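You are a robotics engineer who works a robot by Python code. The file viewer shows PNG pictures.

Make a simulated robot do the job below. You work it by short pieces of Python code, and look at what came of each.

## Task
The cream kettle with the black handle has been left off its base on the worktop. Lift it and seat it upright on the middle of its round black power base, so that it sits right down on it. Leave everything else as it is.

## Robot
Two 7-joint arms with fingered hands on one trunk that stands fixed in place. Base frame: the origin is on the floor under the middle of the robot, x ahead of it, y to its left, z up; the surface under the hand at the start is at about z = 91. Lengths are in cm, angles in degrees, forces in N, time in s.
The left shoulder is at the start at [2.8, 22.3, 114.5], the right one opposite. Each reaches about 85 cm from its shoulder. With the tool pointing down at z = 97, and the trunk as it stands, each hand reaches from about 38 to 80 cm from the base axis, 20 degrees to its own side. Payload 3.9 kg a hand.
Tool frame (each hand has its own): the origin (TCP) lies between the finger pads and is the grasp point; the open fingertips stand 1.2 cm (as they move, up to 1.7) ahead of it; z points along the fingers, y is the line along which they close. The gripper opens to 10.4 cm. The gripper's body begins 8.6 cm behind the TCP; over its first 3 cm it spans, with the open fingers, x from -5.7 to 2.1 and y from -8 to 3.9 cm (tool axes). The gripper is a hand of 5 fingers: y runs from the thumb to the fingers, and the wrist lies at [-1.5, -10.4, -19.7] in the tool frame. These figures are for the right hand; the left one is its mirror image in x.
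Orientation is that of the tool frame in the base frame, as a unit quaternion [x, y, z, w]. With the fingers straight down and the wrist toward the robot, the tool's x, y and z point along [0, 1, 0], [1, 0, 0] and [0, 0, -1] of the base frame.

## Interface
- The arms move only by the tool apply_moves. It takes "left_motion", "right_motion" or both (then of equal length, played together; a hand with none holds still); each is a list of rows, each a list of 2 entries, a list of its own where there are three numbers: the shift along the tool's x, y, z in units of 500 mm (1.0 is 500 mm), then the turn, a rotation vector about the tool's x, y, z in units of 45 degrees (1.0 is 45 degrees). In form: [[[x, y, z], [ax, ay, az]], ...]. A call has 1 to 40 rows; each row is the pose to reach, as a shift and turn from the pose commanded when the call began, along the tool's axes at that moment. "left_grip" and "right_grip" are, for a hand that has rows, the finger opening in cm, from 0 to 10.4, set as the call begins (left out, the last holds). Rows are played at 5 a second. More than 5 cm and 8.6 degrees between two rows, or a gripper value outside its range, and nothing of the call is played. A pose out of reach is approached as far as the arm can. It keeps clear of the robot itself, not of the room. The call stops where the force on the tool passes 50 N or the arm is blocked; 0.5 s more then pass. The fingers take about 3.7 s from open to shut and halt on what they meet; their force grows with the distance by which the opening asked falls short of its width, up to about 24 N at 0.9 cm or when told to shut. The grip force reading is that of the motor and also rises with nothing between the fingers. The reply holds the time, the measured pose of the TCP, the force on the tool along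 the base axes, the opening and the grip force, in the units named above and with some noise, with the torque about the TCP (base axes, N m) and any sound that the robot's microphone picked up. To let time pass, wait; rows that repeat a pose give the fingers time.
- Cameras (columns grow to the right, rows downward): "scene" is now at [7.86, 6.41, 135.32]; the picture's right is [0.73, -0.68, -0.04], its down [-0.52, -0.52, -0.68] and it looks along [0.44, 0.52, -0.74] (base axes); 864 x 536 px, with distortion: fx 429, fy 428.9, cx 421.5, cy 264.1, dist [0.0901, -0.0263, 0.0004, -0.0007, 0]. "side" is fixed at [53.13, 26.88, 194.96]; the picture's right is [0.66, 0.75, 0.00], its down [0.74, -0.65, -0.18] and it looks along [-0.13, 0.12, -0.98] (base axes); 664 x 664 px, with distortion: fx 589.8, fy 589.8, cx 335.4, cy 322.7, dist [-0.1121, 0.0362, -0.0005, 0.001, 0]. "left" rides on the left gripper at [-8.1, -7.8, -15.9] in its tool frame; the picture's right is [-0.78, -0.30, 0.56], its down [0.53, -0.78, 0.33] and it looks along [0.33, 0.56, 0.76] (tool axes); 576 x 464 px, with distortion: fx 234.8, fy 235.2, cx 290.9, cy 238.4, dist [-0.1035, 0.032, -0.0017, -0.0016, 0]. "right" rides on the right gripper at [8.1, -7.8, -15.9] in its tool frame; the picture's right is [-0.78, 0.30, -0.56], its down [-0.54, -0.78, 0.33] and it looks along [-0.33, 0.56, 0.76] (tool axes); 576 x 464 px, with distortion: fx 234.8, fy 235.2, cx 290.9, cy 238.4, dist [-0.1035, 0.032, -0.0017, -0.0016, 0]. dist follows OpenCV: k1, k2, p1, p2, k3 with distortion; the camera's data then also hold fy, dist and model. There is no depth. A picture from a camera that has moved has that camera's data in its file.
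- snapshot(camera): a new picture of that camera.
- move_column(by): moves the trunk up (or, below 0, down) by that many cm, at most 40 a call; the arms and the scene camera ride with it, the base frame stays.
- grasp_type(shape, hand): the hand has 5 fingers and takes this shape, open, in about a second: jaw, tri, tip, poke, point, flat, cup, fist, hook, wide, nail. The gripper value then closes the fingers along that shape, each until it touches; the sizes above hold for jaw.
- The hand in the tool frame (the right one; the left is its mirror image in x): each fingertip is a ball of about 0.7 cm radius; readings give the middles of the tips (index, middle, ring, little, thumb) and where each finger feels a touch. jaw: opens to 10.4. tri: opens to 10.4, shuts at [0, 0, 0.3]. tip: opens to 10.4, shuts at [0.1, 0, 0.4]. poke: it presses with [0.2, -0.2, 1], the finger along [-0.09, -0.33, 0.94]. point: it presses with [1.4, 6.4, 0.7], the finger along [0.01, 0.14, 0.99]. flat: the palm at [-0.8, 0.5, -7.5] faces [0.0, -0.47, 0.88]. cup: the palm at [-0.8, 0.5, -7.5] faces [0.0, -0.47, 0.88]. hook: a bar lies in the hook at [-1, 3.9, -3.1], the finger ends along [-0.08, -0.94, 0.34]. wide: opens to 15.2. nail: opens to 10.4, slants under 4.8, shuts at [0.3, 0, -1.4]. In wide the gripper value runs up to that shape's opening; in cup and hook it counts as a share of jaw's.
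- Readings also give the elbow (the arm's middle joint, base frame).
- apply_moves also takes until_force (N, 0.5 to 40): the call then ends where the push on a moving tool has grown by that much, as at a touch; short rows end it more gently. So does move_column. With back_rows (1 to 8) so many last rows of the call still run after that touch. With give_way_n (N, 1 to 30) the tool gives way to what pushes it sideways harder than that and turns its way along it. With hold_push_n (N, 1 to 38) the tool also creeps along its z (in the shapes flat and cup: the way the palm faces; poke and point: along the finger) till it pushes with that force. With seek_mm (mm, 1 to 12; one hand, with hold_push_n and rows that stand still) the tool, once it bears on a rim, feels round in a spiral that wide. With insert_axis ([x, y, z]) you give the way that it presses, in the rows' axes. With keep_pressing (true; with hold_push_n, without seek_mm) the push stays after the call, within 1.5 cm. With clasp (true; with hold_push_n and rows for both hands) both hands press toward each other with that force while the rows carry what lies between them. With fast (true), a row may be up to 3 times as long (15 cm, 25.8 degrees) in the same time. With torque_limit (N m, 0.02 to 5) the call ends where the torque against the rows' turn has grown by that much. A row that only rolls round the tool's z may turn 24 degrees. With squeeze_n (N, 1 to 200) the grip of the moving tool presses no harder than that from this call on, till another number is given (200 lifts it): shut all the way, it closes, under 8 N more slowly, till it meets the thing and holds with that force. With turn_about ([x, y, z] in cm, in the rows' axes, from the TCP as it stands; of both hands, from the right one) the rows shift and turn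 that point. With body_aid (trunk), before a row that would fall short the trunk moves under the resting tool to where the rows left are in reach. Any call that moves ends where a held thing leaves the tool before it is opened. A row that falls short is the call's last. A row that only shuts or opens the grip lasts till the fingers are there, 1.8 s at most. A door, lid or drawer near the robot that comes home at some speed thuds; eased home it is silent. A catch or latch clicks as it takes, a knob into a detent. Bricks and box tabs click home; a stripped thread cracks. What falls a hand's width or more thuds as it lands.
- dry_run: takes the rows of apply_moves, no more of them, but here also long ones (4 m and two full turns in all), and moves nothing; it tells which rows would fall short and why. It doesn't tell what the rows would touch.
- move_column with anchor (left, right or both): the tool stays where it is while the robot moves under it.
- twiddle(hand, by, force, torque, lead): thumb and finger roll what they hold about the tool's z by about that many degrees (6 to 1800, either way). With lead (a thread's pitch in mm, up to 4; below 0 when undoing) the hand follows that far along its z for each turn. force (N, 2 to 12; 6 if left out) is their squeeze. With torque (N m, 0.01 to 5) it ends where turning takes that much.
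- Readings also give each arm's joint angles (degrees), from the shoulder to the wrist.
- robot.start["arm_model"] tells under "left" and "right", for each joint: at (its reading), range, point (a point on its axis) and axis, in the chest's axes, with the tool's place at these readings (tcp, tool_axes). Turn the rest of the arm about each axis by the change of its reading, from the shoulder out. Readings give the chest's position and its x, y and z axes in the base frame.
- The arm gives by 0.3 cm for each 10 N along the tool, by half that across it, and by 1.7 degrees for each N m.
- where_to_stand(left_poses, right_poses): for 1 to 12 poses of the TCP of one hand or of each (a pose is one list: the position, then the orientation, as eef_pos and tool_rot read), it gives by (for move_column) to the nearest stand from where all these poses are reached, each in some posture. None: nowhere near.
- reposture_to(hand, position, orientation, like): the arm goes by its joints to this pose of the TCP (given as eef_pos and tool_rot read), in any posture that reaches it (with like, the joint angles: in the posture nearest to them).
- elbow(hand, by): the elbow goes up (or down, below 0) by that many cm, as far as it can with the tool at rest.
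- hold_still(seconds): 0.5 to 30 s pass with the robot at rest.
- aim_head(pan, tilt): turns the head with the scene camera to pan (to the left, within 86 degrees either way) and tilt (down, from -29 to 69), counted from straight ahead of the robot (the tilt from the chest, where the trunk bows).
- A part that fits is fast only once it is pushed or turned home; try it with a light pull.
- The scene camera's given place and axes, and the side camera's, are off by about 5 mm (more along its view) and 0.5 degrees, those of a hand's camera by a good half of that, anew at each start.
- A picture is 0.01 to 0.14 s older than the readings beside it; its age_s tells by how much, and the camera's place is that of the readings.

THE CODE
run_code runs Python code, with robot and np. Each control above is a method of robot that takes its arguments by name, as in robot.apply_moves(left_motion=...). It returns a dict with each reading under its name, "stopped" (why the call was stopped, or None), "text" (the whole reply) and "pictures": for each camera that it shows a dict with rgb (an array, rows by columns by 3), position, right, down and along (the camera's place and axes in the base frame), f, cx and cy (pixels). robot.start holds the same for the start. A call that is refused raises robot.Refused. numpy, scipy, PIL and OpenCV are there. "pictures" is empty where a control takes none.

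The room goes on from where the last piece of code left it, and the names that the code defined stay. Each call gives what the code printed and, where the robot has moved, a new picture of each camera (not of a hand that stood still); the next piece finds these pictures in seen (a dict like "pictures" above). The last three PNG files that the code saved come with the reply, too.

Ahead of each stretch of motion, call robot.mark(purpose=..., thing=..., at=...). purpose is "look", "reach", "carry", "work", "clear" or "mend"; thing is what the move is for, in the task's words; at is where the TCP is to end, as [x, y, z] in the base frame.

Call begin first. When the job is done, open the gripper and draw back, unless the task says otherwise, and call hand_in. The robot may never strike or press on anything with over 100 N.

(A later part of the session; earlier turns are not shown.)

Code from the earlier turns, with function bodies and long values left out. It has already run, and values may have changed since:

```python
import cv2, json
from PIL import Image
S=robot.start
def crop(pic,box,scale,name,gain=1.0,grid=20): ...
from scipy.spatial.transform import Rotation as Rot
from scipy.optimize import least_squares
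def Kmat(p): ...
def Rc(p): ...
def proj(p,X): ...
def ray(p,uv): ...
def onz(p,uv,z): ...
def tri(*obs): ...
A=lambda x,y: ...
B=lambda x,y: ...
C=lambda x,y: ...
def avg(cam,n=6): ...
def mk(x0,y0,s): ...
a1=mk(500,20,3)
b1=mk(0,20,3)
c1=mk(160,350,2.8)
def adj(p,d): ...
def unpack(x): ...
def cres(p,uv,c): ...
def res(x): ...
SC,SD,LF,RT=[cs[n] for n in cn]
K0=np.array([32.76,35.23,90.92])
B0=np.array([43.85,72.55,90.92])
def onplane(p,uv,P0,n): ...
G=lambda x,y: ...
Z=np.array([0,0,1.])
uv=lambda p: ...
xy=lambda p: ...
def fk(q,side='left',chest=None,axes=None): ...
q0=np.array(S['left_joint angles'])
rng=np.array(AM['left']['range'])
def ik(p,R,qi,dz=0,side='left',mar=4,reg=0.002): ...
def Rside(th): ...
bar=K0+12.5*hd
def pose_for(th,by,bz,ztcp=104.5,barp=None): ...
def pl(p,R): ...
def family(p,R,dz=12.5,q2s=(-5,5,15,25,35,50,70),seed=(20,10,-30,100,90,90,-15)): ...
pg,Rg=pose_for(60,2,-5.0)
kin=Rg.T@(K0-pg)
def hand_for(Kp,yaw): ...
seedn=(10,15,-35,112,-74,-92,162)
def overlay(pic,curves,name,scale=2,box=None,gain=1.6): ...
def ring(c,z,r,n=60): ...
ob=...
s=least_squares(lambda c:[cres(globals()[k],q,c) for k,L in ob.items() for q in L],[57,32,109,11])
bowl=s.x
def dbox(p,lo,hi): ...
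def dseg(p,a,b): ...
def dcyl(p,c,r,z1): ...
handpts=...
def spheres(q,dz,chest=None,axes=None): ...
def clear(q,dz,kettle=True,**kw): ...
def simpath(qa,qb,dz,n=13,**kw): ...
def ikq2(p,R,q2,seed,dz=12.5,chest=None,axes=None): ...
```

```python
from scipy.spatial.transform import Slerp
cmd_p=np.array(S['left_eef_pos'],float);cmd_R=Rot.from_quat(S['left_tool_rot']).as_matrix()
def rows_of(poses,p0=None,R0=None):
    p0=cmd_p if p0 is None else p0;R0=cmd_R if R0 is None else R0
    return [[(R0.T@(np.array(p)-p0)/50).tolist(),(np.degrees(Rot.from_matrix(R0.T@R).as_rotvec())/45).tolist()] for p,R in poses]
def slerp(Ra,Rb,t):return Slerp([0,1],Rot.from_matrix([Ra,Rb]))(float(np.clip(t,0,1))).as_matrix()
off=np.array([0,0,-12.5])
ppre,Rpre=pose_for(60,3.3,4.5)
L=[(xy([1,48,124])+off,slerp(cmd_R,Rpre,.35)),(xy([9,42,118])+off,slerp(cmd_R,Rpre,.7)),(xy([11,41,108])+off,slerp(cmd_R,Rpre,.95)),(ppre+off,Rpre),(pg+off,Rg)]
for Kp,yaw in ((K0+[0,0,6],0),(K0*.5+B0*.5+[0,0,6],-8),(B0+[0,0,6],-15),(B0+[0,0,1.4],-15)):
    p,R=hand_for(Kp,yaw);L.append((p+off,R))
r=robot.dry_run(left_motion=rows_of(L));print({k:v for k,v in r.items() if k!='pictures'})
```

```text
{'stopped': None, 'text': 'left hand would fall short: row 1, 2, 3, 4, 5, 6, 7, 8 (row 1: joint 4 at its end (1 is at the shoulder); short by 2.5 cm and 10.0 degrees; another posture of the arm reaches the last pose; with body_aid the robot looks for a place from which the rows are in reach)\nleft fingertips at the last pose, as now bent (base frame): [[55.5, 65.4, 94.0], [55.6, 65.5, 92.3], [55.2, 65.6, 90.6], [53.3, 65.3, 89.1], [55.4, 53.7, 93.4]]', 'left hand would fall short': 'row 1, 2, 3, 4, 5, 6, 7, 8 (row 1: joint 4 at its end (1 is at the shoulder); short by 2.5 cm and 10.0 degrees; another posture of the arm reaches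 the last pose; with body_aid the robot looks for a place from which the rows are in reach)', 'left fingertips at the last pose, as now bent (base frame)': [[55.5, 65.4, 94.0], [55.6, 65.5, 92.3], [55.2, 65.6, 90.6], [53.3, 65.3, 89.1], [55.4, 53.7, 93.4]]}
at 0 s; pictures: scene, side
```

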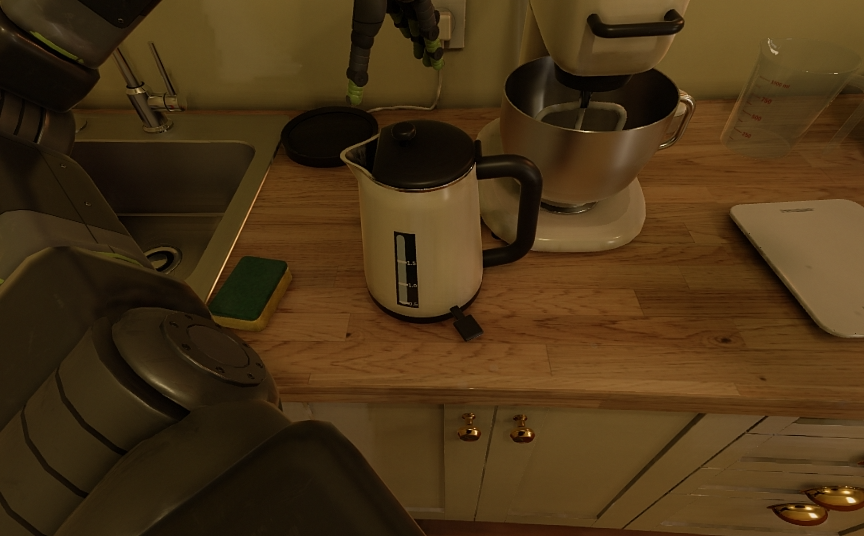

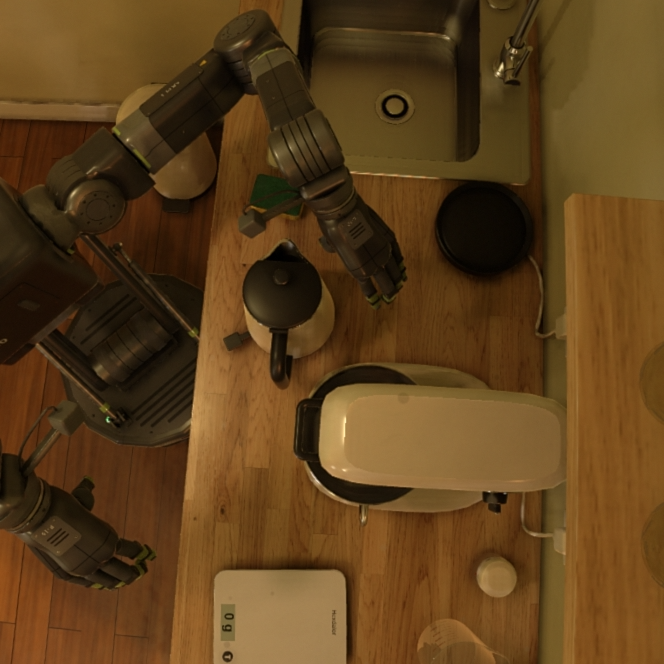

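```python
q1=ikq2(ppre,Rpre,12,(0,15,-42,122,-83,-98,161));print(q1);simpath(q0,q1,12.5)
```

```text
[ -1.34  12.   -43.18 121.56 -87.11 -97.67 160.15]
0.00 [ -5.  58. 127.] off 0 el [-37.  41. 130.] {'top': 33.4, 'ket': 12.6, 'hdl': 20.3, 'lev': 35.0, 'mix': 9.7, 'spg': 31.8, 'rh': 23.2}
0.08 [ -4.  61. 121.] off 6 el [-35.  43. 127.] {'top': 28.2, 'ket': 7.4, 'hdl': 16.2, 'lev': 30.5, 'mix': 10.3, 'spg': 27.0, 'rh': 25.2}
0.17 [ -4.  64. 115.] off 12 el [-34.  43. 123.] {'top': 22.4, 'ket': 4.1, 'hdl': 13.0, 'lev': 26.3, 'mix': 6.9, 'spg': 22.9, 'rh': 28.5}
0.25 [ -3.  65. 109.] off 16 el [-32.  44. 119.] {'top': 17.1, 'ket': 4.4, 'hdl': 11.5, 'lev': 22.6, 'mix': 4.3, 'spg': 19.7, 'rh': 31.7}
0.33 [ -2.  66. 105.] off 20 el [-31.  43. 115.] {'top': 11.9, 'ket': 2.3, 'hdl': 10.0, 'lev': 19.5, 'mix': 2.2, 'spg': 15.7, 'rh': 33.0}
0.42 [ -0.  65. 101.] off 22 el [-29.  42. 111.] {'top': 7.4, 'ket': -2.7, 'hdl': 3.8, 'lev': 17.2, 'mix': 0.3, 'spg': 11.6, 'rh': 32.5}
0.50 [ 2. 64. 98.] off 22 el [-28.  40. 108.] {'top': 3.9, 'ket': -6.0, 'hdl': -1.8, 'lev': 14.0, 'mix': -1.3, 'spg': 7.8, 'rh': 31.4}
0.58 [ 4. 62. 96.] off 22 el [-26.  38. 104.] {'top': 1.7, 'ket': -6.0, 'hdl': -3.2, 'lev': 9.2, 'mix': 0.2, 'spg': 4.2, 'rh': 30.5}
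0.67 [ 6. 60. 95.] off 20 el [-25.  35. 102.] {'top': 0.9, 'ket': -4.5, 'hdl': -1.6, 'lev': 5.8, 'mix': 0.4, 'spg': 1.3, 'rh': 29.8}
0.75 [ 8. 56. 96.] off 16 el [-23.  32.  99.] {'top': 1.7, 'ket': -2.7, 'hdl': -0.7, 'lev': 3.7, 'mix': 0.7, 'spg': 0.7, 'rh': 27.3}
0.83 [10. 52. 98.] off 12 el [-22.  29.  97.] {'top': 1.1, 'ket': -1.6, 'hdl': -0.4, 'lev': 2.6, 'mix': 2.7, 'spg': 2.8, 'rh': 24.6}
0.92 [ 11.  47. 101.] off 6 el [-20.  25.  96.] {'top': 2.9, 'ket': -1.1, 'hdl': 2.9, 'lev': 3.0, 'mix': 5.1, 'spg': 6.3, 'rh': 22.7}
1.00 [ 11.  43. 105.] off 0 el [-19.  21.  95.] {'top': 6.2, 'ket': 0.1, 'hdl': 2.4, 'lev': 4.4, 'mix': 9.0, 'spg': 10.3, 'rh': 22.2}
at 0 s; pictures: none, as the robot has not moved
```

```python
WR=np.array([1.5,-10.4,-19.7])
def swivel(J):
    s=J[5]-J[1];s/=np.linalg.norm(s);dn=-Z+s*s[2];dn/=np.linalg.norm(dn);o=np.cross(s,dn);e=J[3]-J[1]
    return np.degrees(np.arctan2(e@o,e@dn))
def iksw(p,R,sw,seed,dz=12.5,chest=None,axes=None):
    ch=np.array(S['chest position'])+[0,0,dz] if chest is None else chest
    def f(q):
        a,b,J=fk(q,'left',ch,axes);return np.r_[a-p,30*cv2.Rodrigues(R.T@b)[0].ravel(),.3*(swivel(J)-sw)]
    s=least_squares(f,np.array(seed,float),method='lm');return s.x,np.linalg.norm(s.fun)
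print(swivel(fk(q0)[2]),swivel(fk(q1)[2]))
p0=cmd_p+[0,0,12.5];R0=cmd_R.copy()
def bez(P,t):
    P=[np.array(a,float) for a in P]
    while len(P)>1:P=[a*(1-t)+b*t for a,b in zip(P[:-1],P[1:])]
    return P[0]
def table(poses,seed,sws=range(110,-1,-10),kettle=True,**kw):
    print('      '+' '.join('%5d'%s for s in sws))
    top=np.array(seed,float)
    for i,(p,R) in enumerate(poses):
        row=[];q=top
        for j,sw in enumerate(sws):
            q,e=iksw(p,R,sw,q,**kw)
            if j==0:top=q
            bad=[k+1 for k in range(7) if q[k]<rng[k,0]+2 or q[k]>rng[k,1]-2]
            if e>.1:row.append('    x')
            elif bad:row.append('%5s'%('j'+''.join(map(str,bad))))
            else:
                o=clear(q,12.5,kettle,**kw)[0];k=min(o,key=o.get);row.append('%4.0f%s'%(o[k],k[0]))
        print('%2d    '%i+' '.join(row),uv(p).round(0),'q4 %.0f'%q[3])
ppre,Rpre=pose_for(60,3.0,5.0)
ctrl=[p0,xy([10,47,127]),xy([13,41,118]),ppre]
path=[(bez(ctrl,t),slerp(R0,Rpre,t)) for t in np.linspace(0,1,16)]
table(path,q0)
```

```text
70.14520100494214 7.480330586432936
        110   100    90    80    70    60    50    40    30    20    10     0
 0      10m   10m   10m   10m   10m   10m   10m   10m    j6    j6    j6    j6 [ -5.  58. 127.] q4 111
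 1       8m    8m    8m    8m    8m    8m    8m    8m    j6    j6    j6    j6 [ -2.  56. 127.] q4 119
 2       6m    6m    6m    6m    6m    6m    6m    6m    j6    j6    j6    j6 [  1.  54. 126.] q4 127
 3       4m    4m    4m    4m    4m    4m    4m    4m    j6    j6    j6    j6 [  3.  52. 126.] q4 134
 4       3m    3m    3m    3m    3m    3m    3m    3m    j6    j6    j6    j6 [  5.  50. 125.] q4 141
 5       j4    j4    j4    j4    j4    j4    j4    j4   j46   j46   j46   j46 [  6.  49. 124.] q4 148
 6       j4    j4    j4   j14  j134  j134  j134  j134 j1346 j12346 j12346 j12346 [  8.  47. 123.] q4 154
 7       j4    j4   j14   j14  j134  j134  j134 j1346 j12346 j12346 j12346 j12346 [  9.  46. 122.] q4 158
 8       j4    j4   j14   j14  j146 j1346 j1346 j1346 j1234 j1234 j1234 j1234 [ 10.  45. 120.] q4 160
 9    j1467  j146  j146  j146  j146  j146  j146 j1234 j1234 j1234 j1234 j1234 [ 11.  44. 118.] q4 159
10    j1467 j1467  j146  j146  j146  j146  j146  j124  j124 j1234 j1234 j1234 [ 11.  43. 116.] q4 156
11    j12467 j1467  j146  j146  j146  j146  j146  j124  j124  j124 j1234 j1234 [ 11.  43. 114.] q4 151
12    j12467 j12467 j1467  j146  j146  j146  j146 j1246  j124  j124  j124 j1234 [ 11.  42. 112.] q4 144
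13    j1267 j1267 j1267 j1267   j16   j16  j126  j126   j12   j12   j12   j12 [ 11.  42. 110.] q4 137
14    j1267 j1267 j1267 j1267 j1267  j126  j126  j126  j126   j12   j12   j12 [ 11.  42. 107.] q4 130
15    j1267 j1267 j1267 j1267 j1267 j1267 j1267  j126  j126   j12   j12   j12 [ 11.  42. 104.] q4 122
at 0 s; pictures: none, as the robot has not moved
```

```python
from scipy.interpolate import CubicSpline
def table(poses,seed,sws=list(range(100,-11,-10)),kettle=True,mid=None,**kw):
    print('      '+' '.join('%5d'%s for s in sws))
    ref=np.array(seed,float)
    for i,(p,R) in enumerate(poses):
        m=30 if mid is None else mid[i]
        ref,_=iksw(p,R,m,ref,**kw);out={}
        for seq in ([s for s in sws if s>=m][::-1],[s for s in sws if s<m]):
            q=ref
            for sw in seq:
                q,e=iksw(p,R,sw,q,**kw)
                bad=[k+1 for k in range(7) if q[k]<rng[k,0]+2 or q[k]>rng[k,1]-2]
                if e>.1:out[sw]='    x'
                elif bad:out[sw]='%5s'%('j'+''.join(map(str,bad)))
                else:
                    o=clear(q,12.5,kettle,**kw)[0];k=min(o,key=o.get);out[sw]='%4.0f%s'%(o[k],k[0])
        print('%2d    '%i+' '.join(out[s] for s in sws),uv(p).round(0),ref.round(0))
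def spl(pts,n):
    pts=np.array(pts,float);s=np.r_[0,np.cumsum(np.linalg.norm(np.diff(pts,axis=0),axis=1)**.5)]
    return CubicSpline(s/s[-1],pts,bc_type='natural')
sm=lambda t:(lambda x:x*x*(3-2*x))(np.clip(t,0,1))
ts=[0,.35,.6,.8,1]
cp=CubicSpline(ts,[p0,xy([0,61,124]),xy([3,54,122]),xy([9.5,43.5,117.5]),ppre],bc_type='natural')
T=np.linspace(0,1,21)
path=[(cp(t),slerp(R0,Rpre,np.sin(min(t/.6,1)*np.pi/2))) for t in T]
table(path,q0,mid=np.interp(T,[0,.5,1],[70,30,8]))
L=[(p+off,R) for p,R in path[1:]]+[(pg+off,Rg)]
for Kp,yaw in ((K0+[0,0,6],0),(K0*.5+B0*.5+[0,0,6],-8),(B0+[0,0,6],-15),(B0+[0,0,1.4],-15)):
    p,R=hand_for(Kp,yaw);L.append((p+off,R))
print(robot.dry_run(left_motion=rows_of(L))['text'])
```

```text
100    90    80    70    60    50    40    30    20    10     0   -10
 0      10m   10m   10m   10m   10m   10m   10m    j6    j6    j6    j6    j6 [ -5.  58. 127.] [ 36.  94.   2. 111.  93. -86.  21.]
 1      10m   10m   10m   10m   10m   j13   j13   j13  j136  j136  j136 j1236 [ -4.  59. 126.] [114.  97. -75. 117.  86. -78.  35.]
 2      10k   10k   10k   10k   10k    j1    j1   j13   j13  j136  j136  j126 [ -3.  60. 126.] [ 140.  103. -101.  124.   75.  -73.   50.]
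 3       9k    9k    9k    9k    9k    j1    j1    j1    j1    j1   j12  j126 [ -2.  60. 125.] [ 154.  110. -116.  131.   61.  -70.   66.]
 4       8k    8k    8k    8k    8k    j1    j1    j1    j1   j12   j12   j12 [ -2.  61. 125.] [ 164.  116. -129.  137.   44.  -70.   81.]
 5       8k    8k    8k    8k    8k    j1    j1   j13  j123   j12   j12   j12 [ -1.  61. 125.] [ 172.  123. -141.  141.   26.  -73.   94.]
 6       j4    j4    j4    j4   j34  j134  j134  j134 j1234 j1234 j1234  j124 [ -0.  61. 124.] [ 179.  129. -153.  143.    9.  -78.  105.]
 7      j47    j4   j34  j134  j134  j134  j134 j1234 j1234 j1234 j1234 j1234 [ -0.  61. 124.] [ 184.  135. -163.  144.   -7.  -82.  113.]
 8     j347  j134  j134  j134  j134  j134  j134 j1234 j1234 j1234 j1234 j1234 [  0.  60. 124.] [ 188.  141. -171.  145.  -20.  -85.  119.]
 9    j1347 j1347  j134  j134  j134  j134  j134 j1234 j1234 j1234 j1234 j1234 [  1.  60. 123.] [ 190.  146. -177.  145.  -31.  -89.  123.]
10    j13467 j13467 j1346  j134  j134  j134  j134 j1234 j1234 j1234 j1234 j1234 [  1.  58. 123.] [ 192.  151. -183.  145.  -40.  -91.  125.]
11    j13467 j13467 j13467 j1346 j1346  j134  j134 j1234 j1234 j1234 j1234 j1234 [  2.  56. 122.] [ 193.  154. -188.  145.  -48.  -94.  127.]
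12    j13467 j13467 j13467 j1346 j1346 j1346  j134 j1234 j1234 j1234 j1234 j1234 [  3.  54. 122.] [ 193.  157. -195.  146.  -55.  -96.  127.]
13    j13467 j13467 j13467 j1346 j1346 j1346 j12346 j1234 j1234 j1234 j1234 j1234 [  5.  51. 121.] [ 194.  160. -203.  147.  -64.  -99.  126.]
14    j13467 j13467 j1346 j1346 j1346 j1346 j12346 j1234 j1234 j1234 j1234 j1234 [  6.  48. 121.] [ 195.  164. -212.  146.  -72. -102.  126.]
15    j123467 j13467 j1346 j1346 j1346 j12346 j12346 j12346 j1234 j1234 j1234 j1234 [  8.  46. 119.] [ 195.  166. -219.  143.  -79. -104.  128.]
16    j12367 j12367 j12367 j1236 j1236 j1236 j1236 j1236  j123  j123  j123  j123 [ 10.  43. 118.] [ 193.  168. -225.  140.  -84. -105.  131.]
17    j12367 j12367 j12367 j1236 j1236 j1236 j1236 j1236  j123  j123  j123  j123 [ 10.  42. 115.] [ 190.  168. -227.  137.  -87. -105.  137.]
18    j12367 j12367 j12367 j1236 j1236 j1236 j1236 j1236  j123  j123  j123  j123 [ 11.  42. 112.] [ 186.  168. -227.  132.  -87. -104.  144.]
19    j12367 j12367 j12367 j12367 j1236 j1236 j1236 j1236  j123  j123  j123  j123 [ 11.  42. 108.] [ 182.  167. -226.  128.  -87. -102.  152.]
20    j12367 j12367 j12367 j12367 j12367 j12367 j1236 j1236  j123  j123  j123  j123 [ 11.  42. 105.] [ 178.  167. -224.  122.  -87.  -99.  160.]
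left hand would fall short: row 7, 8, 9, 10, 11, 12, 13, 14, 15, 16, 17, 18, 19, 20 (row 7: joint 4 at its end (1 is at the shoulder); short by 0.4 cm and 6.0 degrees; another posture of the arm reaches the last pose; with body_aid the robot looks for a place from which the rows are in reach)
left fingertips at the last pose, as now bent (base frame): [[55.5, 65.4, 94.0], [55.6, 65.5, 92.3], [55.2, 65.6, 90.6], [53.3, 65.3, 89.1], [55.4, 53.7, 93.4]]
at 0 s; pictures: scene, side
```

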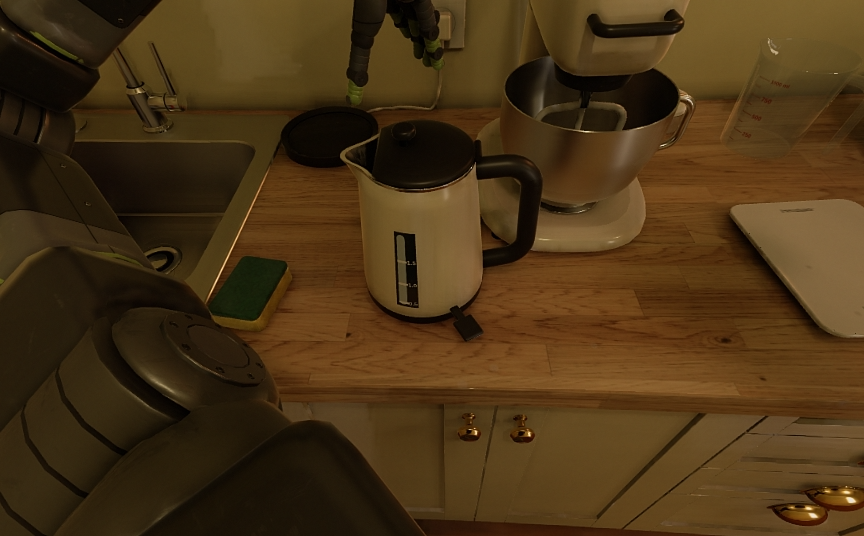

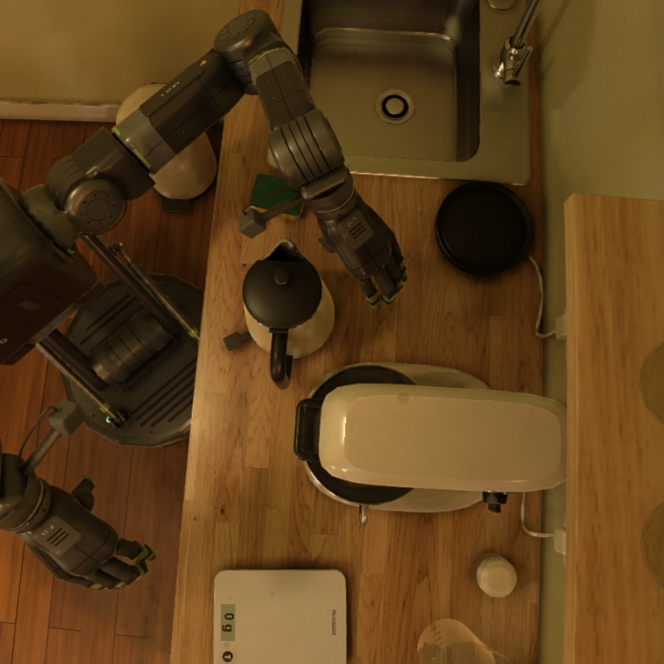

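```python
import time
def clearv(q,dz=12.5):
    c,r,p,R,J=spheres(q,dz);u=uv(c)
    rr=np.interp(u[:,2],[91,95,110.5],[7.8,7.6,5.9]);z=np.array([0,0,dz])
    o=[dbox(u,[-200,32.3,0],[200,200,91]),dcyl(u,uv(K0),rr,113.3),
     np.minimum(dseg(u,[10.9,48.2,96],[10.2,48.2,108]),dseg(u,[4,48.2,108.8],[9.5,48.2,108.8]))-1.1,
     np.minimum.reduce([dbox(u,[11.3,54,112],[25,90,131]),dbox(u,[14,51.5,118],[22.5,55,121]),dcyl(u,[18.2,62],10,110)]),
     dbox(u,[-24,37,91],[-13,48,94.5]),
     np.minimum.reduce([dseg(c,z+[33.2,-1.2,141.2],z+[41,-1,132])-5,dseg(c,z+[41,0,132],z+[37.7,.3,121.3])-1.8,dseg(c,z+[35.8,8.2,137.6],z+[34,5,140])-3])-2]
    return np.array([(v-r).min() for v in o]),p,R,J
ppre,Rpre=pose_for(60,2.6,5.0)
res_b={}
for br,seed in (('neg',(0,15,-42,122,-83,-98,161)),('pos',(0,15,-42,122,97,98,-19))):
    q1=ikq2(ppre,Rpre,12,seed);oe=clearv(q1)[0]
    def cost(qm):
        r=[];Ps=[];Rs=[]
        for seg,(a,b) in enumerate(((q0,qm),(qm,q1))):
            pp=[]
            for t in np.linspace(0,1,10):
                o,p,R,J=clearv(a*(1-t)+b*t);need=np.full(6,4.)
                if seg==1:need=np.minimum(need,oe+(1-t)*5)
                r+=list(3*np.maximum(need-o,0));pp.append(p);Rs.append(R)
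            pp=np.array(pp);r+=list(3*np.maximum(min(pp[0,2],pp[-1,2])-3-pp[:,2],0));Ps+=list(pp)
        Ps=np.array(Ps);Ln=np.linalg.norm(np.diff(Ps,axis=0),axis=1).sum()
        An=sum(np.linalg.norm(cv2.Rodrigues(a.T@b)[0]) for a,b in zip(Rs[:-1],Rs[1:]))
        return np.r_[r,Ln/8,An]
    best=[]
    for qi in ([30,30,-40,130,60,-60,40],[20,20,-30,135,*q1[4:]*.7],[40,10,-40,125,*q1[4:]*.8]):
        s=least_squares(cost,np.array(qi,float),bounds=(np.maximum(rng[:,0]+6,[-60,5,-141,8,-158,-109,-166]),rng[:,1]-6),max_nfev=40,diff_step=1e-3,x_scale=10);best.append(s)
        print(br,s.x.round(0),round(s.cost,1),'len',s.fun[-2]*8,'ang',np.degrees(s.fun[-1]))
    res_b[br]=(min(best,key=lambda s:s.cost).x,q1)
for br,(qm,q1) in res_b.items():
    print(br);simpath(q0,qm,12.5,9);simpath(qm,q1,12.5,9)
```

```text
neg [ 126.  101. -109.  138.  154.  -29.  119.] 349.6 len 87.77137332867221 ang 341.22095870666186
neg [  16.   55.  -30.  138. -137.  -45.   75.] 742.9 len 97.157022899967 ang 322.88415370512394
neg [  32.    5.   -2.  138. -114.  -24.   75.] 846.6 len 98.22693449636849 ang 252.03952396114735
pos [ 54.  90. -45. 138. 126. -55.  21.] 434.3 len 83.81147349807469 ang 227.69755832496332
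pos [  2.  18. -14. 138.  -5.  90.  18.] 1160.9 len 119.061649931825 ang 317.16599686514115
pos [ 32.   5. -30. 138.  74.  74. -89.] 1118.4 len 98.86381788364878 ang 256.5083776473464
neg
0.00 [ -5.  58. 127.] off 0 el [-37.  41. 130.] {'top': 33.4, 'ket': 12.6, 'hdl': 20.3, 'lev': 35.0, 'mix': 9.7, 'spg': 31.8, 'rh': 23.2}
0.12 [ -1.  54. 126.] off 2 el [-37.  41. 130.] {'top': 33.2, 'ket': 11.5, 'hdl': 17.2, 'lev': 32.3, 'mix': 6.9, 'spg': 31.4, 'rh': 21.7}
0.25 [  2.  50. 126.] off 4 el [-38.  40. 130.] {'top': 32.0, 'ket': 10.5, 'hdl': 15.1, 'lev': 31.3, 'mix': 4.1, 'spg': 32.2, 'rh': 21.0}
0.38 [  5.  47. 126.] off 4 el [-38.  40. 130.] {'top': 31.1, 'ket': 9.3, 'hdl': 12.8, 'lev': 30.0, 'mix': 3.1, 'spg': 31.9, 'rh': 21.3}
0.50 [  7.  43. 127.] off 4 el [-39.  39. 129.] {'top': 30.7, 'ket': 8.6, 'hdl': 11.9, 'lev': 28.7, 'mix': 3.4, 'spg': 31.5, 'rh': 22.4}
0.62 [  8.  41. 129.] off 3 el [-39.  39. 128.] {'top': 30.7, 'ket': 8.8, 'hdl': 12.2, 'lev': 28.1, 'mix': 5.2, 'spg': 30.7, 'rh': 19.6}
0.75 [ 10.  39. 131.] off 2 el [-39.  38. 127.] {'top': 29.8, 'ket': 9.4, 'hdl': 13.1, 'lev': 27.9, 'mix': 7.7, 'spg': 29.8, 'rh': 16.5}
0.88 [ 10.  38. 132.] off 1 el [-39.  38. 125.] {'top': 28.4, 'ket': 11.9, 'hdl': 15.8, 'lev': 28.6, 'mix': 9.9, 'spg': 28.6, 'rh': 14.6}
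1.00 [ 11.  38. 134.] off 0 el [-39.  38. 124.] {'top': 27.0, 'ket': 12.1, 'hdl': 17.5, 'lev': 30.6, 'mix': 11.9, 'spg': 27.2, 'rh': 13.2}
0.00 [ 11.  38. 134.] off 0 el [-39.  38. 124.] {'top': 27.0, 'ket': 12.1, 'hdl': 17.5, 'lev': 30.6, 'mix': 11.9, 'spg': 27.2, 'rh': 13.2}
0.12 [ 14.  36. 122.] off 5 el [-36.  42. 127.] {'top': 23.0, 'ket': 7.5, 'hdl': 9.3, 'lev': 20.2, 'mix': 6.4, 'spg': 28.5, 'rh': 14.0}
0.25 [ 16.  37. 112.] off 7 el [-30.  46. 127.] {'top': 14.1, 'ket': 3.3, 'hdl': 4.2, 'lev': 13.0, 'mix': 4.0, 'spg': 25.0, 'rh': 18.1}
0.38 [ 19.  38. 105.] off 10 el [-25.  48. 123.] {'top': 8.2, 'ket': 2.6, 'hdl': 2.9, 'lev': 11.7, 'mix': 5.4, 'spg': 22.9, 'rh': 18.5}
0.50 [ 24.  39. 102.] off 14 el [-20.  48. 117.] {'top': 5.9, 'ket': -1.2, 'hdl': 4.8, 'lev': 13.1, 'mix': 5.2, 'spg': 16.5, 'rh': 15.6}
0.62 [ 28.  40. 102.] off 18 el [-18.  45. 109.] {'top': 6.4, 'ket': -1.5, 'hdl': 6.2, 'lev': 12.5, 'mix': 5.6, 'spg': 8.9, 'rh': 14.7}
0.75 [ 28.  41. 103.] off 17 el [-17.  39. 102.] {'top': 5.2, 'ket': 2.6, 'hdl': 7.6, 'lev': 8.7, 'mix': 4.8, 'spg': 1.7, 'rh': 15.7}
0.88 [ 21.  43. 104.] off 11 el [-18.  30.  97.] {'top': 0.3, 'ket': 7.5, 'hdl': 2.2, 'lev': 9.2, 'mix': 2.7, 'spg': 1.2, 'rh': 18.6}
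1.00 [ 11.  43. 104.] off 0 el [-19.  20.  95.] {'top': 7.0, 'ket': -0.4, 'hdl': 2.4, 'lev': 4.3, 'mix': 9.6, 'spg': 11.1, 'rh': 22.8}
pos
0.00 [ -5.  58. 127.] off 0 el [-37.  41. 130.] {'top': 33.4, 'ket': 12.6, 'hdl': 20.3, 'lev': 35.0, 'mix': 9.7, 'spg': 31.8, 'rh': 23.2}
0.12 [ -2.  55. 124.] off 2 el [-37.  41. 130.] {'top': 31.7, 'ket': 10.0, 'hdl': 16.2, 'lev': 31.7, 'mix': 7.1, 'spg': 29.6, 'rh': 22.1}
0.25 [ -0.  52. 122.] off 3 el [-36.  41. 130.] {'top': 29.1, 'ket': 7.9, 'hdl': 12.3, 'lev': 28.7, 'mix': 4.9, 'spg': 27.8, 'rh': 21.3}
0.38 [  2.  49. 120.] off 4 el [-36.  42. 129.] {'top': 26.9, 'ket': 5.4, 'hdl': 8.8, 'lev': 25.9, 'mix': 3.4, 'spg': 26.4, 'rh': 20.7}
0.50 [  3.  45. 118.] off 4 el [-36.  42. 129.] {'top': 24.8, 'ket': 3.8, 'hdl': 6.0, 'lev': 23.3, 'mix': 3.7, 'spg': 25.3, 'rh': 20.3}
0.62 [  4.  41. 117.] off 4 el [-36.  42. 128.] {'top': 23.0, 'ket': 3.6, 'hdl': 4.6, 'lev': 21.1, 'mix': 5.0, 'spg': 24.5, 'rh': 20.1}
0.75 [  5.  37. 116.] off 3 el [-36.  42. 128.] {'top': 21.7, 'ket': 4.8, 'hdl': 5.4, 'lev': 19.3, 'mix': 7.1, 'spg': 24.0, 'rh': 20.1}
0.88 [  5.  33. 115.] off 2 el [-36.  42. 128.] {'top': 20.7, 'ket': 4.8, 'hdl': 7.6, 'lev': 18.3, 'mix': 10.2, 'spg': 24.1, 'rh': 20.2}
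1.00 [  5.  30. 115.] off 0 el [-36.  42. 127.] {'top': 20.2, 'ket': 5.5, 'hdl': 10.1, 'lev': 18.3, 'mix': 13.7, 'spg': 25.0, 'rh': 20.0}
0.00 [  5.  30. 115.] off 0 el [-36.  42. 127.] {'top': 20.2, 'ket': 5.5, 'hdl': 10.1, 'lev': 18.3, 'mix': 13.7, 'spg': 25.0, 'rh': 20.0}
0.12 [ 13.  29. 116.] off 8 el [-32.  44. 123.] {'top': 22.7, 'ket': 5.8, 'hdl': 10.6, 'lev': 21.8, 'mix': 11.7, 'spg': 23.8, 'rh': 14.5}
0.25 [ 19.  30. 118.] off 14 el [-29.  45. 118.] {'top': 21.1, 'ket': 1.7, 'hdl': 7.3, 'lev': 20.7, 'mix': 10.3, 'spg': 18.2, 'rh': 11.1}
0.38 [ 23.  31. 120.] off 19 el [-27.  44. 113.] {'top': 15.7, 'ket': -1.8, 'hdl': 4.7, 'lev': 16.3, 'mix': 9.9, 'spg': 12.5, 'rh': 9.9}
0.50 [ 26.  35. 121.] off 21 el [-25.  42. 107.] {'top': 10.5, 'ket': -0.7, 'hdl': 5.2, 'lev': 12.2, 'mix': 7.1, 'spg': 7.0, 'rh': 10.2}
0.62 [ 25.  39. 120.] off 20 el [-23.  38. 103.] {'top': 5.7, 'ket': 2.4, 'hdl': 7.6, 'lev': 9.4, 'mix': 4.1, 'spg': 2.2, 'rh': 14.6}
0.75 [ 22.  42. 117.] off 16 el [-21.  33.  99.] {'top': 1.8, 'ket': 6.1, 'hdl': 4.5, 'lev': 8.0, 'mix': 2.5, 'spg': 0.1, 'rh': 18.9}
0.88 [ 17.  44. 111.] off 9 el [-20.  27.  96.] {'top': 1.7, 'ket': 4.3, 'hdl': -1.2, 'lev': 9.6, 'mix': 2.5, 'spg': 4.5, 'rh': 21.5}
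1.00 [ 11.  43. 104.] off 0 el [-19.  20.  95.] {'top': 7.0, 'ket': -0.4, 'hdl': 2.4, 'lev': 4.3, 'mix': 9.6, 'spg': 11.1, 'rh': 22.8}
at 0 s; pictures: none, as the robot has not moved
```

```python
q1=res_b['neg'][1]
cands=[]
t0=time.time()
for th in (60,72,85):
 for u_ in (-2,1,4):
  for v_ in (52,57,62,66):
   for z_ in (122,126):
    for q2 in (8,20):
        p=xy([u_,v_,z_]);R=Rside(th);qm=ikq2(p,R,q2,(25,15,-25,135,-60,-85,130))
        if np.any(qm<rng[:,0]+4) or np.any(qm>rng[:,1]-4):continue
        o=[];pp=[]
        for t in np.linspace(0,1,12):
            a,b,_,_=clearv(q0*(1-t)+qm*t);o.append(a);pp.append(b)
        pp=np.array(pp)
        cands.append((np.min(o),th,u_,v_,z_,q2,qm.round(0),np.min(o,0).round(1),np.linalg.norm(np.diff(pp,axis=0),axis=1).sum().round(0),(z_-pp[:,2].min()).round(1)))
cands.sort(key=lambda c:-c[0])
for c in cands[:40]:print(*c[1:])
print(time.time()-t0)
```

```text
60 -2 66 126 20 [ 21.  20.  15. 134. -31. -77. 114.] [ 1.3 -0.6  8.9  3.1 -0.9 21.2] 23.0 3.3
60 1 62 126 20 [ 21.  20.   4. 139. -39. -85. 117.] [ 1.3 -0.4  9.1  1.2 -0.9 20.2] 24.0 5.8
60 1 62 122 20 [ 13.  20.   4. 137. -42. -80. 125.] [ 0.2 -1.1  7.3  1.1 -0.6 21.2] 25.0 4.2
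72 1 57 126 20 [  26.   20.  -13.  140.  -61. -102.  119.] [ 2.2 -1.1  8.3  1.  -0.8 15.1] 30.0 8.4
60 1 62 126 8 [ 23.   8.  10. 139. -41. -77. 107.] [ 0.5 -1.2  8.4 -0.  -0.6 19.7] 26.0 4.5
72 -2 62 126 20 [ 23.  20.   1. 136. -52. -91. 119.] [ 1.7 -1.3  8.2  3.2 -1.  19.6] 25.0 5.8
72 1 57 122 20 [ 18.  20. -13. 138. -63. -99. 127.] [ 0.5 -1.3  6.8  1.1 -0.8 16.8] 31.0 7.0
60 -2 66 122 20 [ 13.  20.  14. 133. -34. -72. 122.] [ 0.3 -1.6  7.2  3.  -0.5 21.2] 23.0 1.4
60 -2 66 126 8 [ 25.   8.  21. 134. -32. -70. 102.] [ 0.7 -1.6  8.   2.4 -0.6 21.1] 24.0 1.8
60 1 62 122 8 [ 15.   8.  10. 137. -44. -71. 115.] [ 0.1 -1.7  7.3 -0.2 -0.8 21.2] 26.0 2.7
60 4 62 126 20 [ 25.  20.  -2. 135. -43. -87. 120.] [ 2.  -1.7  7.6 -0.6 -1.  18.3] 26.0 6.6
72 1 57 126 8 [ 24.   8.  -6. 140. -65. -91. 113.] [ 0.6 -1.7  7.7 -0.4 -0.6 15.1] 32.0 7.8
72 -2 62 122 20 [ 16.  20.   1. 135. -54. -88. 127.] [ 0.4 -1.8  7.   3.  -0.8 21.1] 26.0 4.3
72 4 52 122 20 [  23.   20.  -29.  139.  -73. -111.  125.] [ 1.3 -1.8  5.7 -0.9 -0.9 13.3] 37.0 9.2
72 1 57 122 8 [ 16.   8.  -6. 138. -67. -87. 121.] [ 0.1 -1.9  6.6 -0.4 -0.9 16.8] 32.0 6.3
85 -2 52 122 8 [  16.    8.  -16.  140.  -86. -100.  120.] [ 0.1 -1.9  6.1  0.7 -0.9 14.5] 37.0 8.0
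72 -2 62 126 8 [ 24.   8.   7. 136. -55. -81. 111.] [ 0.6 -2.   7.5  1.8 -0.4 19.6] 27.0 4.6
60 4 62 122 20 [ 17.  20.  -3. 134. -46. -83. 127.] [ 0.6 -2.   6.6 -0.6 -0.8 19.9] 26.0 5.0
72 4 57 126 20 [  30.   20.  -19.  135.  -63. -105.  121.] [ 3.2 -2.   6.8 -0.6  0.4 12.5] 32.0 9.1
85 -2 57 126 20 [  29.   20.  -14.  135.  -72. -108.  118.] [ 2.8 -2.   6.9  0.6 -0.2 14. ] 30.0 7.8
60 1 66 126 20 [ 24.  20.   8. 132. -36. -79. 117.] [ 1.9 -2.1  7.3  1.7 -1.  21.2] 22.0 4.1
72 -2 62 122 8 [ 16.   8.   7. 135. -57. -77. 120.] [ 0.2 -2.2  6.8  1.7 -0.9 21.1] 27.0 2.9
72 4 52 122 8 [ 18.   8. -21. 139. -78. -97. 122.] [ 0.1 -2.2  5.  -0.9 -1.  13.3] 39.0 9.4
60 -2 66 122 8 [ 17.   8.  20. 133. -34. -64. 110.] [ 0.2 -2.2  7.2  2.1 -0.9 21.2] 25.0 0.0
60 4 62 126 8 [ 25.   8.   4. 135. -46. -78. 111.] [ 0.7 -2.3  7.  -0.9 -0.3 18.3] 26.0 5.4
72 1 62 126 20 [ 27.  20.  -5. 132. -55. -94. 121.] [ 2.5 -2.4  6.7  1.6 -0.6 17.1] 27.0 6.7
85 -2 57 122 20 [  21.   20.  -14.  134.  -73. -106.  126.] [ 1.1 -2.4  6.   0.5 -0.8 15.9] 31.0 6.4
60 4 62 122 8 [ 17.   8.   4. 134. -49. -73. 118.] [ 0.2 -2.4  6.3 -0.9 -1.  19.9] 26.0 3.6
85 -2 57 126 8 [ 26.   8.  -7. 135. -77. -96. 114.] [ 1.  -2.4  6.4  0.7 -0.2 14. ] 32.0 7.2
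85 1 52 126 8 [  29.    8.  -21.  136.  -87. -106.  112.] [ 1.4 -2.6  6.2 -0.4  0.2  9.9] 38.0 9.8
60 1 66 126 8 [ 26.   8.  15. 132. -38. -71. 106.] [ 0.9 -2.6  6.7  0.8 -0.3 21.2] 23.0 2.7
72 4 57 126 8 [ 27.   8. -12. 135. -68. -93. 115.] [ 1.1 -2.6  6.3 -0.9 -0.1 12.5] 33.0 8.7
72 1 62 122 20 [ 20.  20.  -6. 131. -57. -91. 129.] [ 1.  -2.7  5.6  1.7 -0.7 18.8] 27.0 5.1
60 1 66 122 20 [ 16.  20.   8. 130. -39. -74. 124.] [ 0.5 -2.7  6.   1.7 -0.7 21.2] 23.0 2.3
72 4 57 122 20 [  23.   20.  -19.  134.  -65. -102.  129.] [ 1.4 -2.7  5.8 -0.5 -0.9 14.5] 33.0 7.7
72 4 57 122 8 [ 19.   8. -11. 134. -70. -90. 123.] [ 0.4 -2.7  5.5 -0.9 -1.  14.5] 34.0 7.1
85 -2 57 122 8 [ 19.   8.  -7. 134. -78. -94. 123.] [ 0.4 -2.8  5.6  0.6 -1.  15.9] 32.0 5.8
85 1 57 126 8 [ 29.   8. -12. 130. -80. -99. 117.] [ 1.6 -2.8  5.1 -0.8  0.5 11.6] 33.0 8.1
72 -2 66 126 20 [ 25.  20.   5. 129. -49. -86. 120.] [ 2.3 -2.9  6.4  3.8 -0.9 21.2] 24.0 4.3
72 1 62 126 8 [ 26.   8.   1. 132. -60. -83. 114.] [ 1.  -2.9  6.2  0.5 -0.  17.1] 27.0 5.5
3.775707483291626
at 0 s; pictures: none, as the robot has not moved
```

```python
p,R,J=fk(q0)
tips=[p+R@np.array(t) for t in S['left_fingertips']]
c,r,*_=spheres(q0,0)
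overlay(SD,[J,np.array(tips)]+[ring(a,a[2],b,30) for a,b in zip(c,r)],'a.png',3,(60,0,440,330))
print('sponge top',[uv(onz(SC,q,93.8)) for q in [(243,256),(289,262),(259,321),(209,314)]])
print(tri((SC,(288,263)),(SD,B(297,165)))) 
print([uv(onz(SD,B(*q),93.8)) for q in [(175,42),(148,130),(297,165)]])
overlay(SC,[J,np.array(tips)],'b.png',1.4)
```

```text
sponge top [array([-25.94,  49.17,  93.8 ]), array([-19.52,  48.1 ,  93.8 ]), array([-20.72,  38.69,  93.8 ]), array([-26.93,  39.7 ,  93.8 ])]
(array([20.06, 48.21, 93.43]), [0.1, 0.1])
[array([-27.42,  40.2 ,  93.8 ]), array([-21.58,  39.09,  93.8 ]), array([-19.87,  48.29,  93.8 ])]
at 0 s; pictures: a.png, b.png
```

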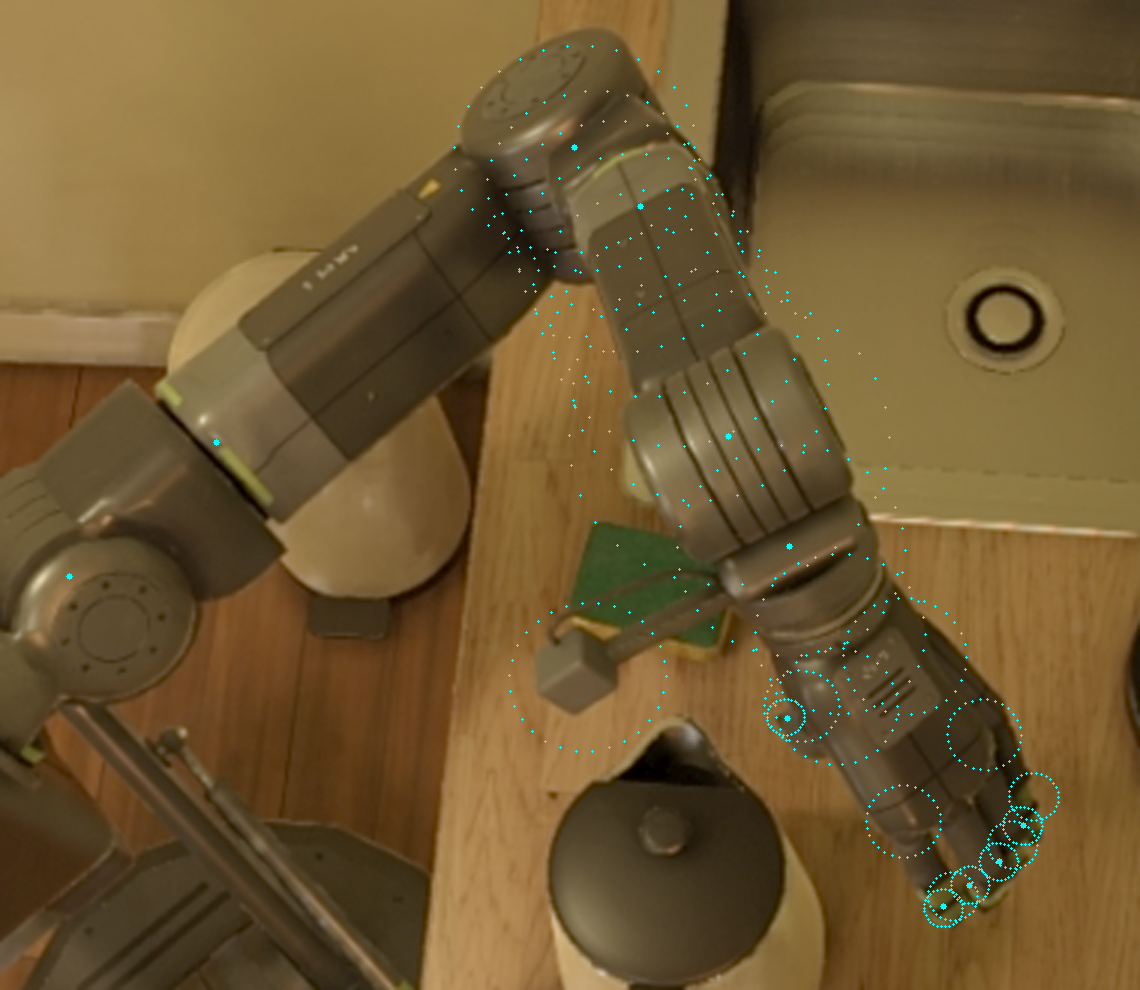

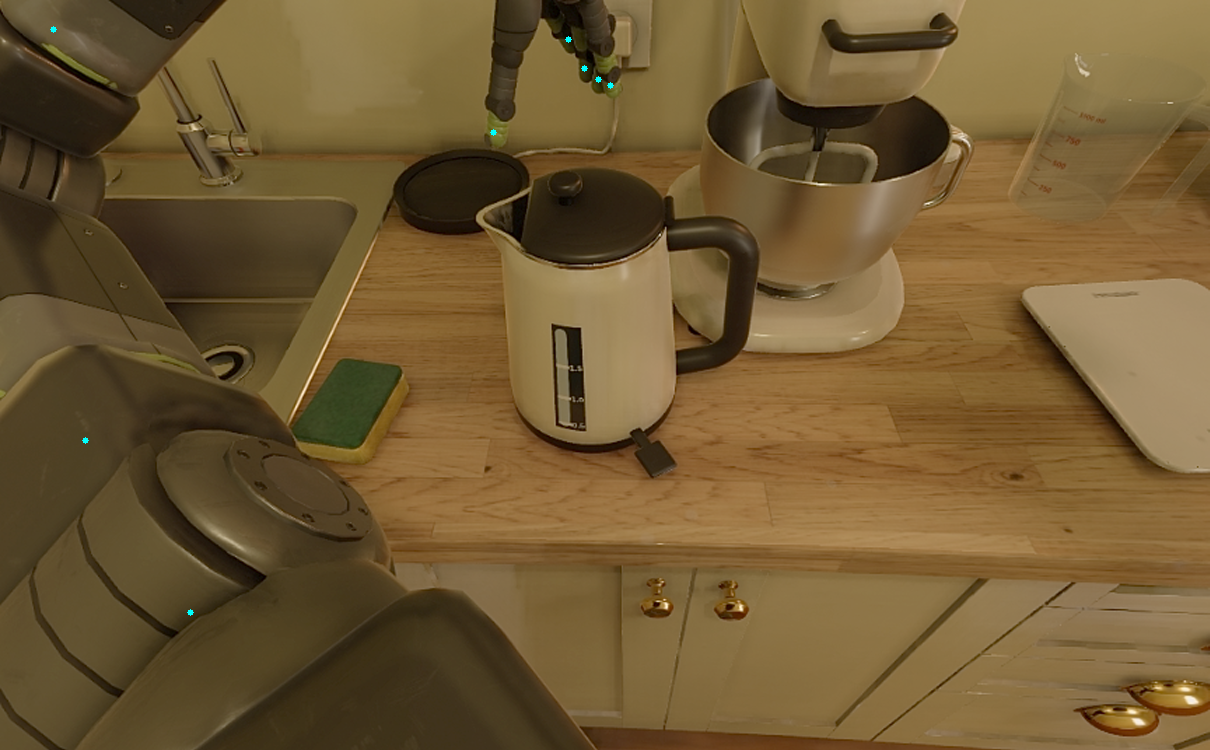

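```python
robot.mark(purpose='reach',thing='kettle',at=[37.6,44.3,126.9])
r=robot.move_column(by=12.8);print(r['text'])
```

```text
clock: 2.2
left_eef_pos: [37.67, 44.22, 126.63]
left_tool_rot: [0.707, 0.707, -0.001, 0.0]
left_wrist_force: [0.3, -1.0, 1.0]
left_wrist_torque: [-0.02, 0.01, 0.02]
left_grip_width: 10.35
left_finger_force: 0.0
left_shape: jaw
left_fingertips: [[-0.54, 5.84, 0.38], [1.06, 5.91, 0.35], [2.83, 6.0, -0.02], [4.32, 5.7, -1.99], [0.02, -5.9, 0.22]]
left_joint angles: [18.7, 101.7, 8.5, 109.3, 97.3, -76.9, 21.2]
left_elbow: [0.87, 54.21, 134.65]
right_eef_pos: [43.78, 0.24, 134.29]
right_tool_rot: [0.707, 0.708, -0.001, 0.0]
right_wrist_force: [0.3, 0.4, 0.5]
right_wrist_torque: [0.01, 0.0, 0.02]
right_grip_width: 10.37
right_finger_force: 0.1
right_shape: jaw
right_fingertips: [[0.61, 5.8, 0.28], [-1.13, 5.85, 0.45], [-2.85, 5.87, 0.0], [-4.33, 5.77, -1.95], [-0.02, -5.88, 0.23]]
right_joint angles: [120.1, 16.6, -77.9, 92.4, -96.2, 100.4, -105.5]
right_elbow: [28.09, -29.83, 144.18]
trunk travel left (down, up): [-39.0, 0.1]
chest position: [-2.85, 0.41, 127.68]
chest axes: [[1.0, 0.0, -0.0008], [0.0, 1.0, -0.0021], [0.0008, 0.0021, 1.0]]
head pan, tilt: [47.1, 44.9]
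at 2 s; pictures: scene, right, left, side
```

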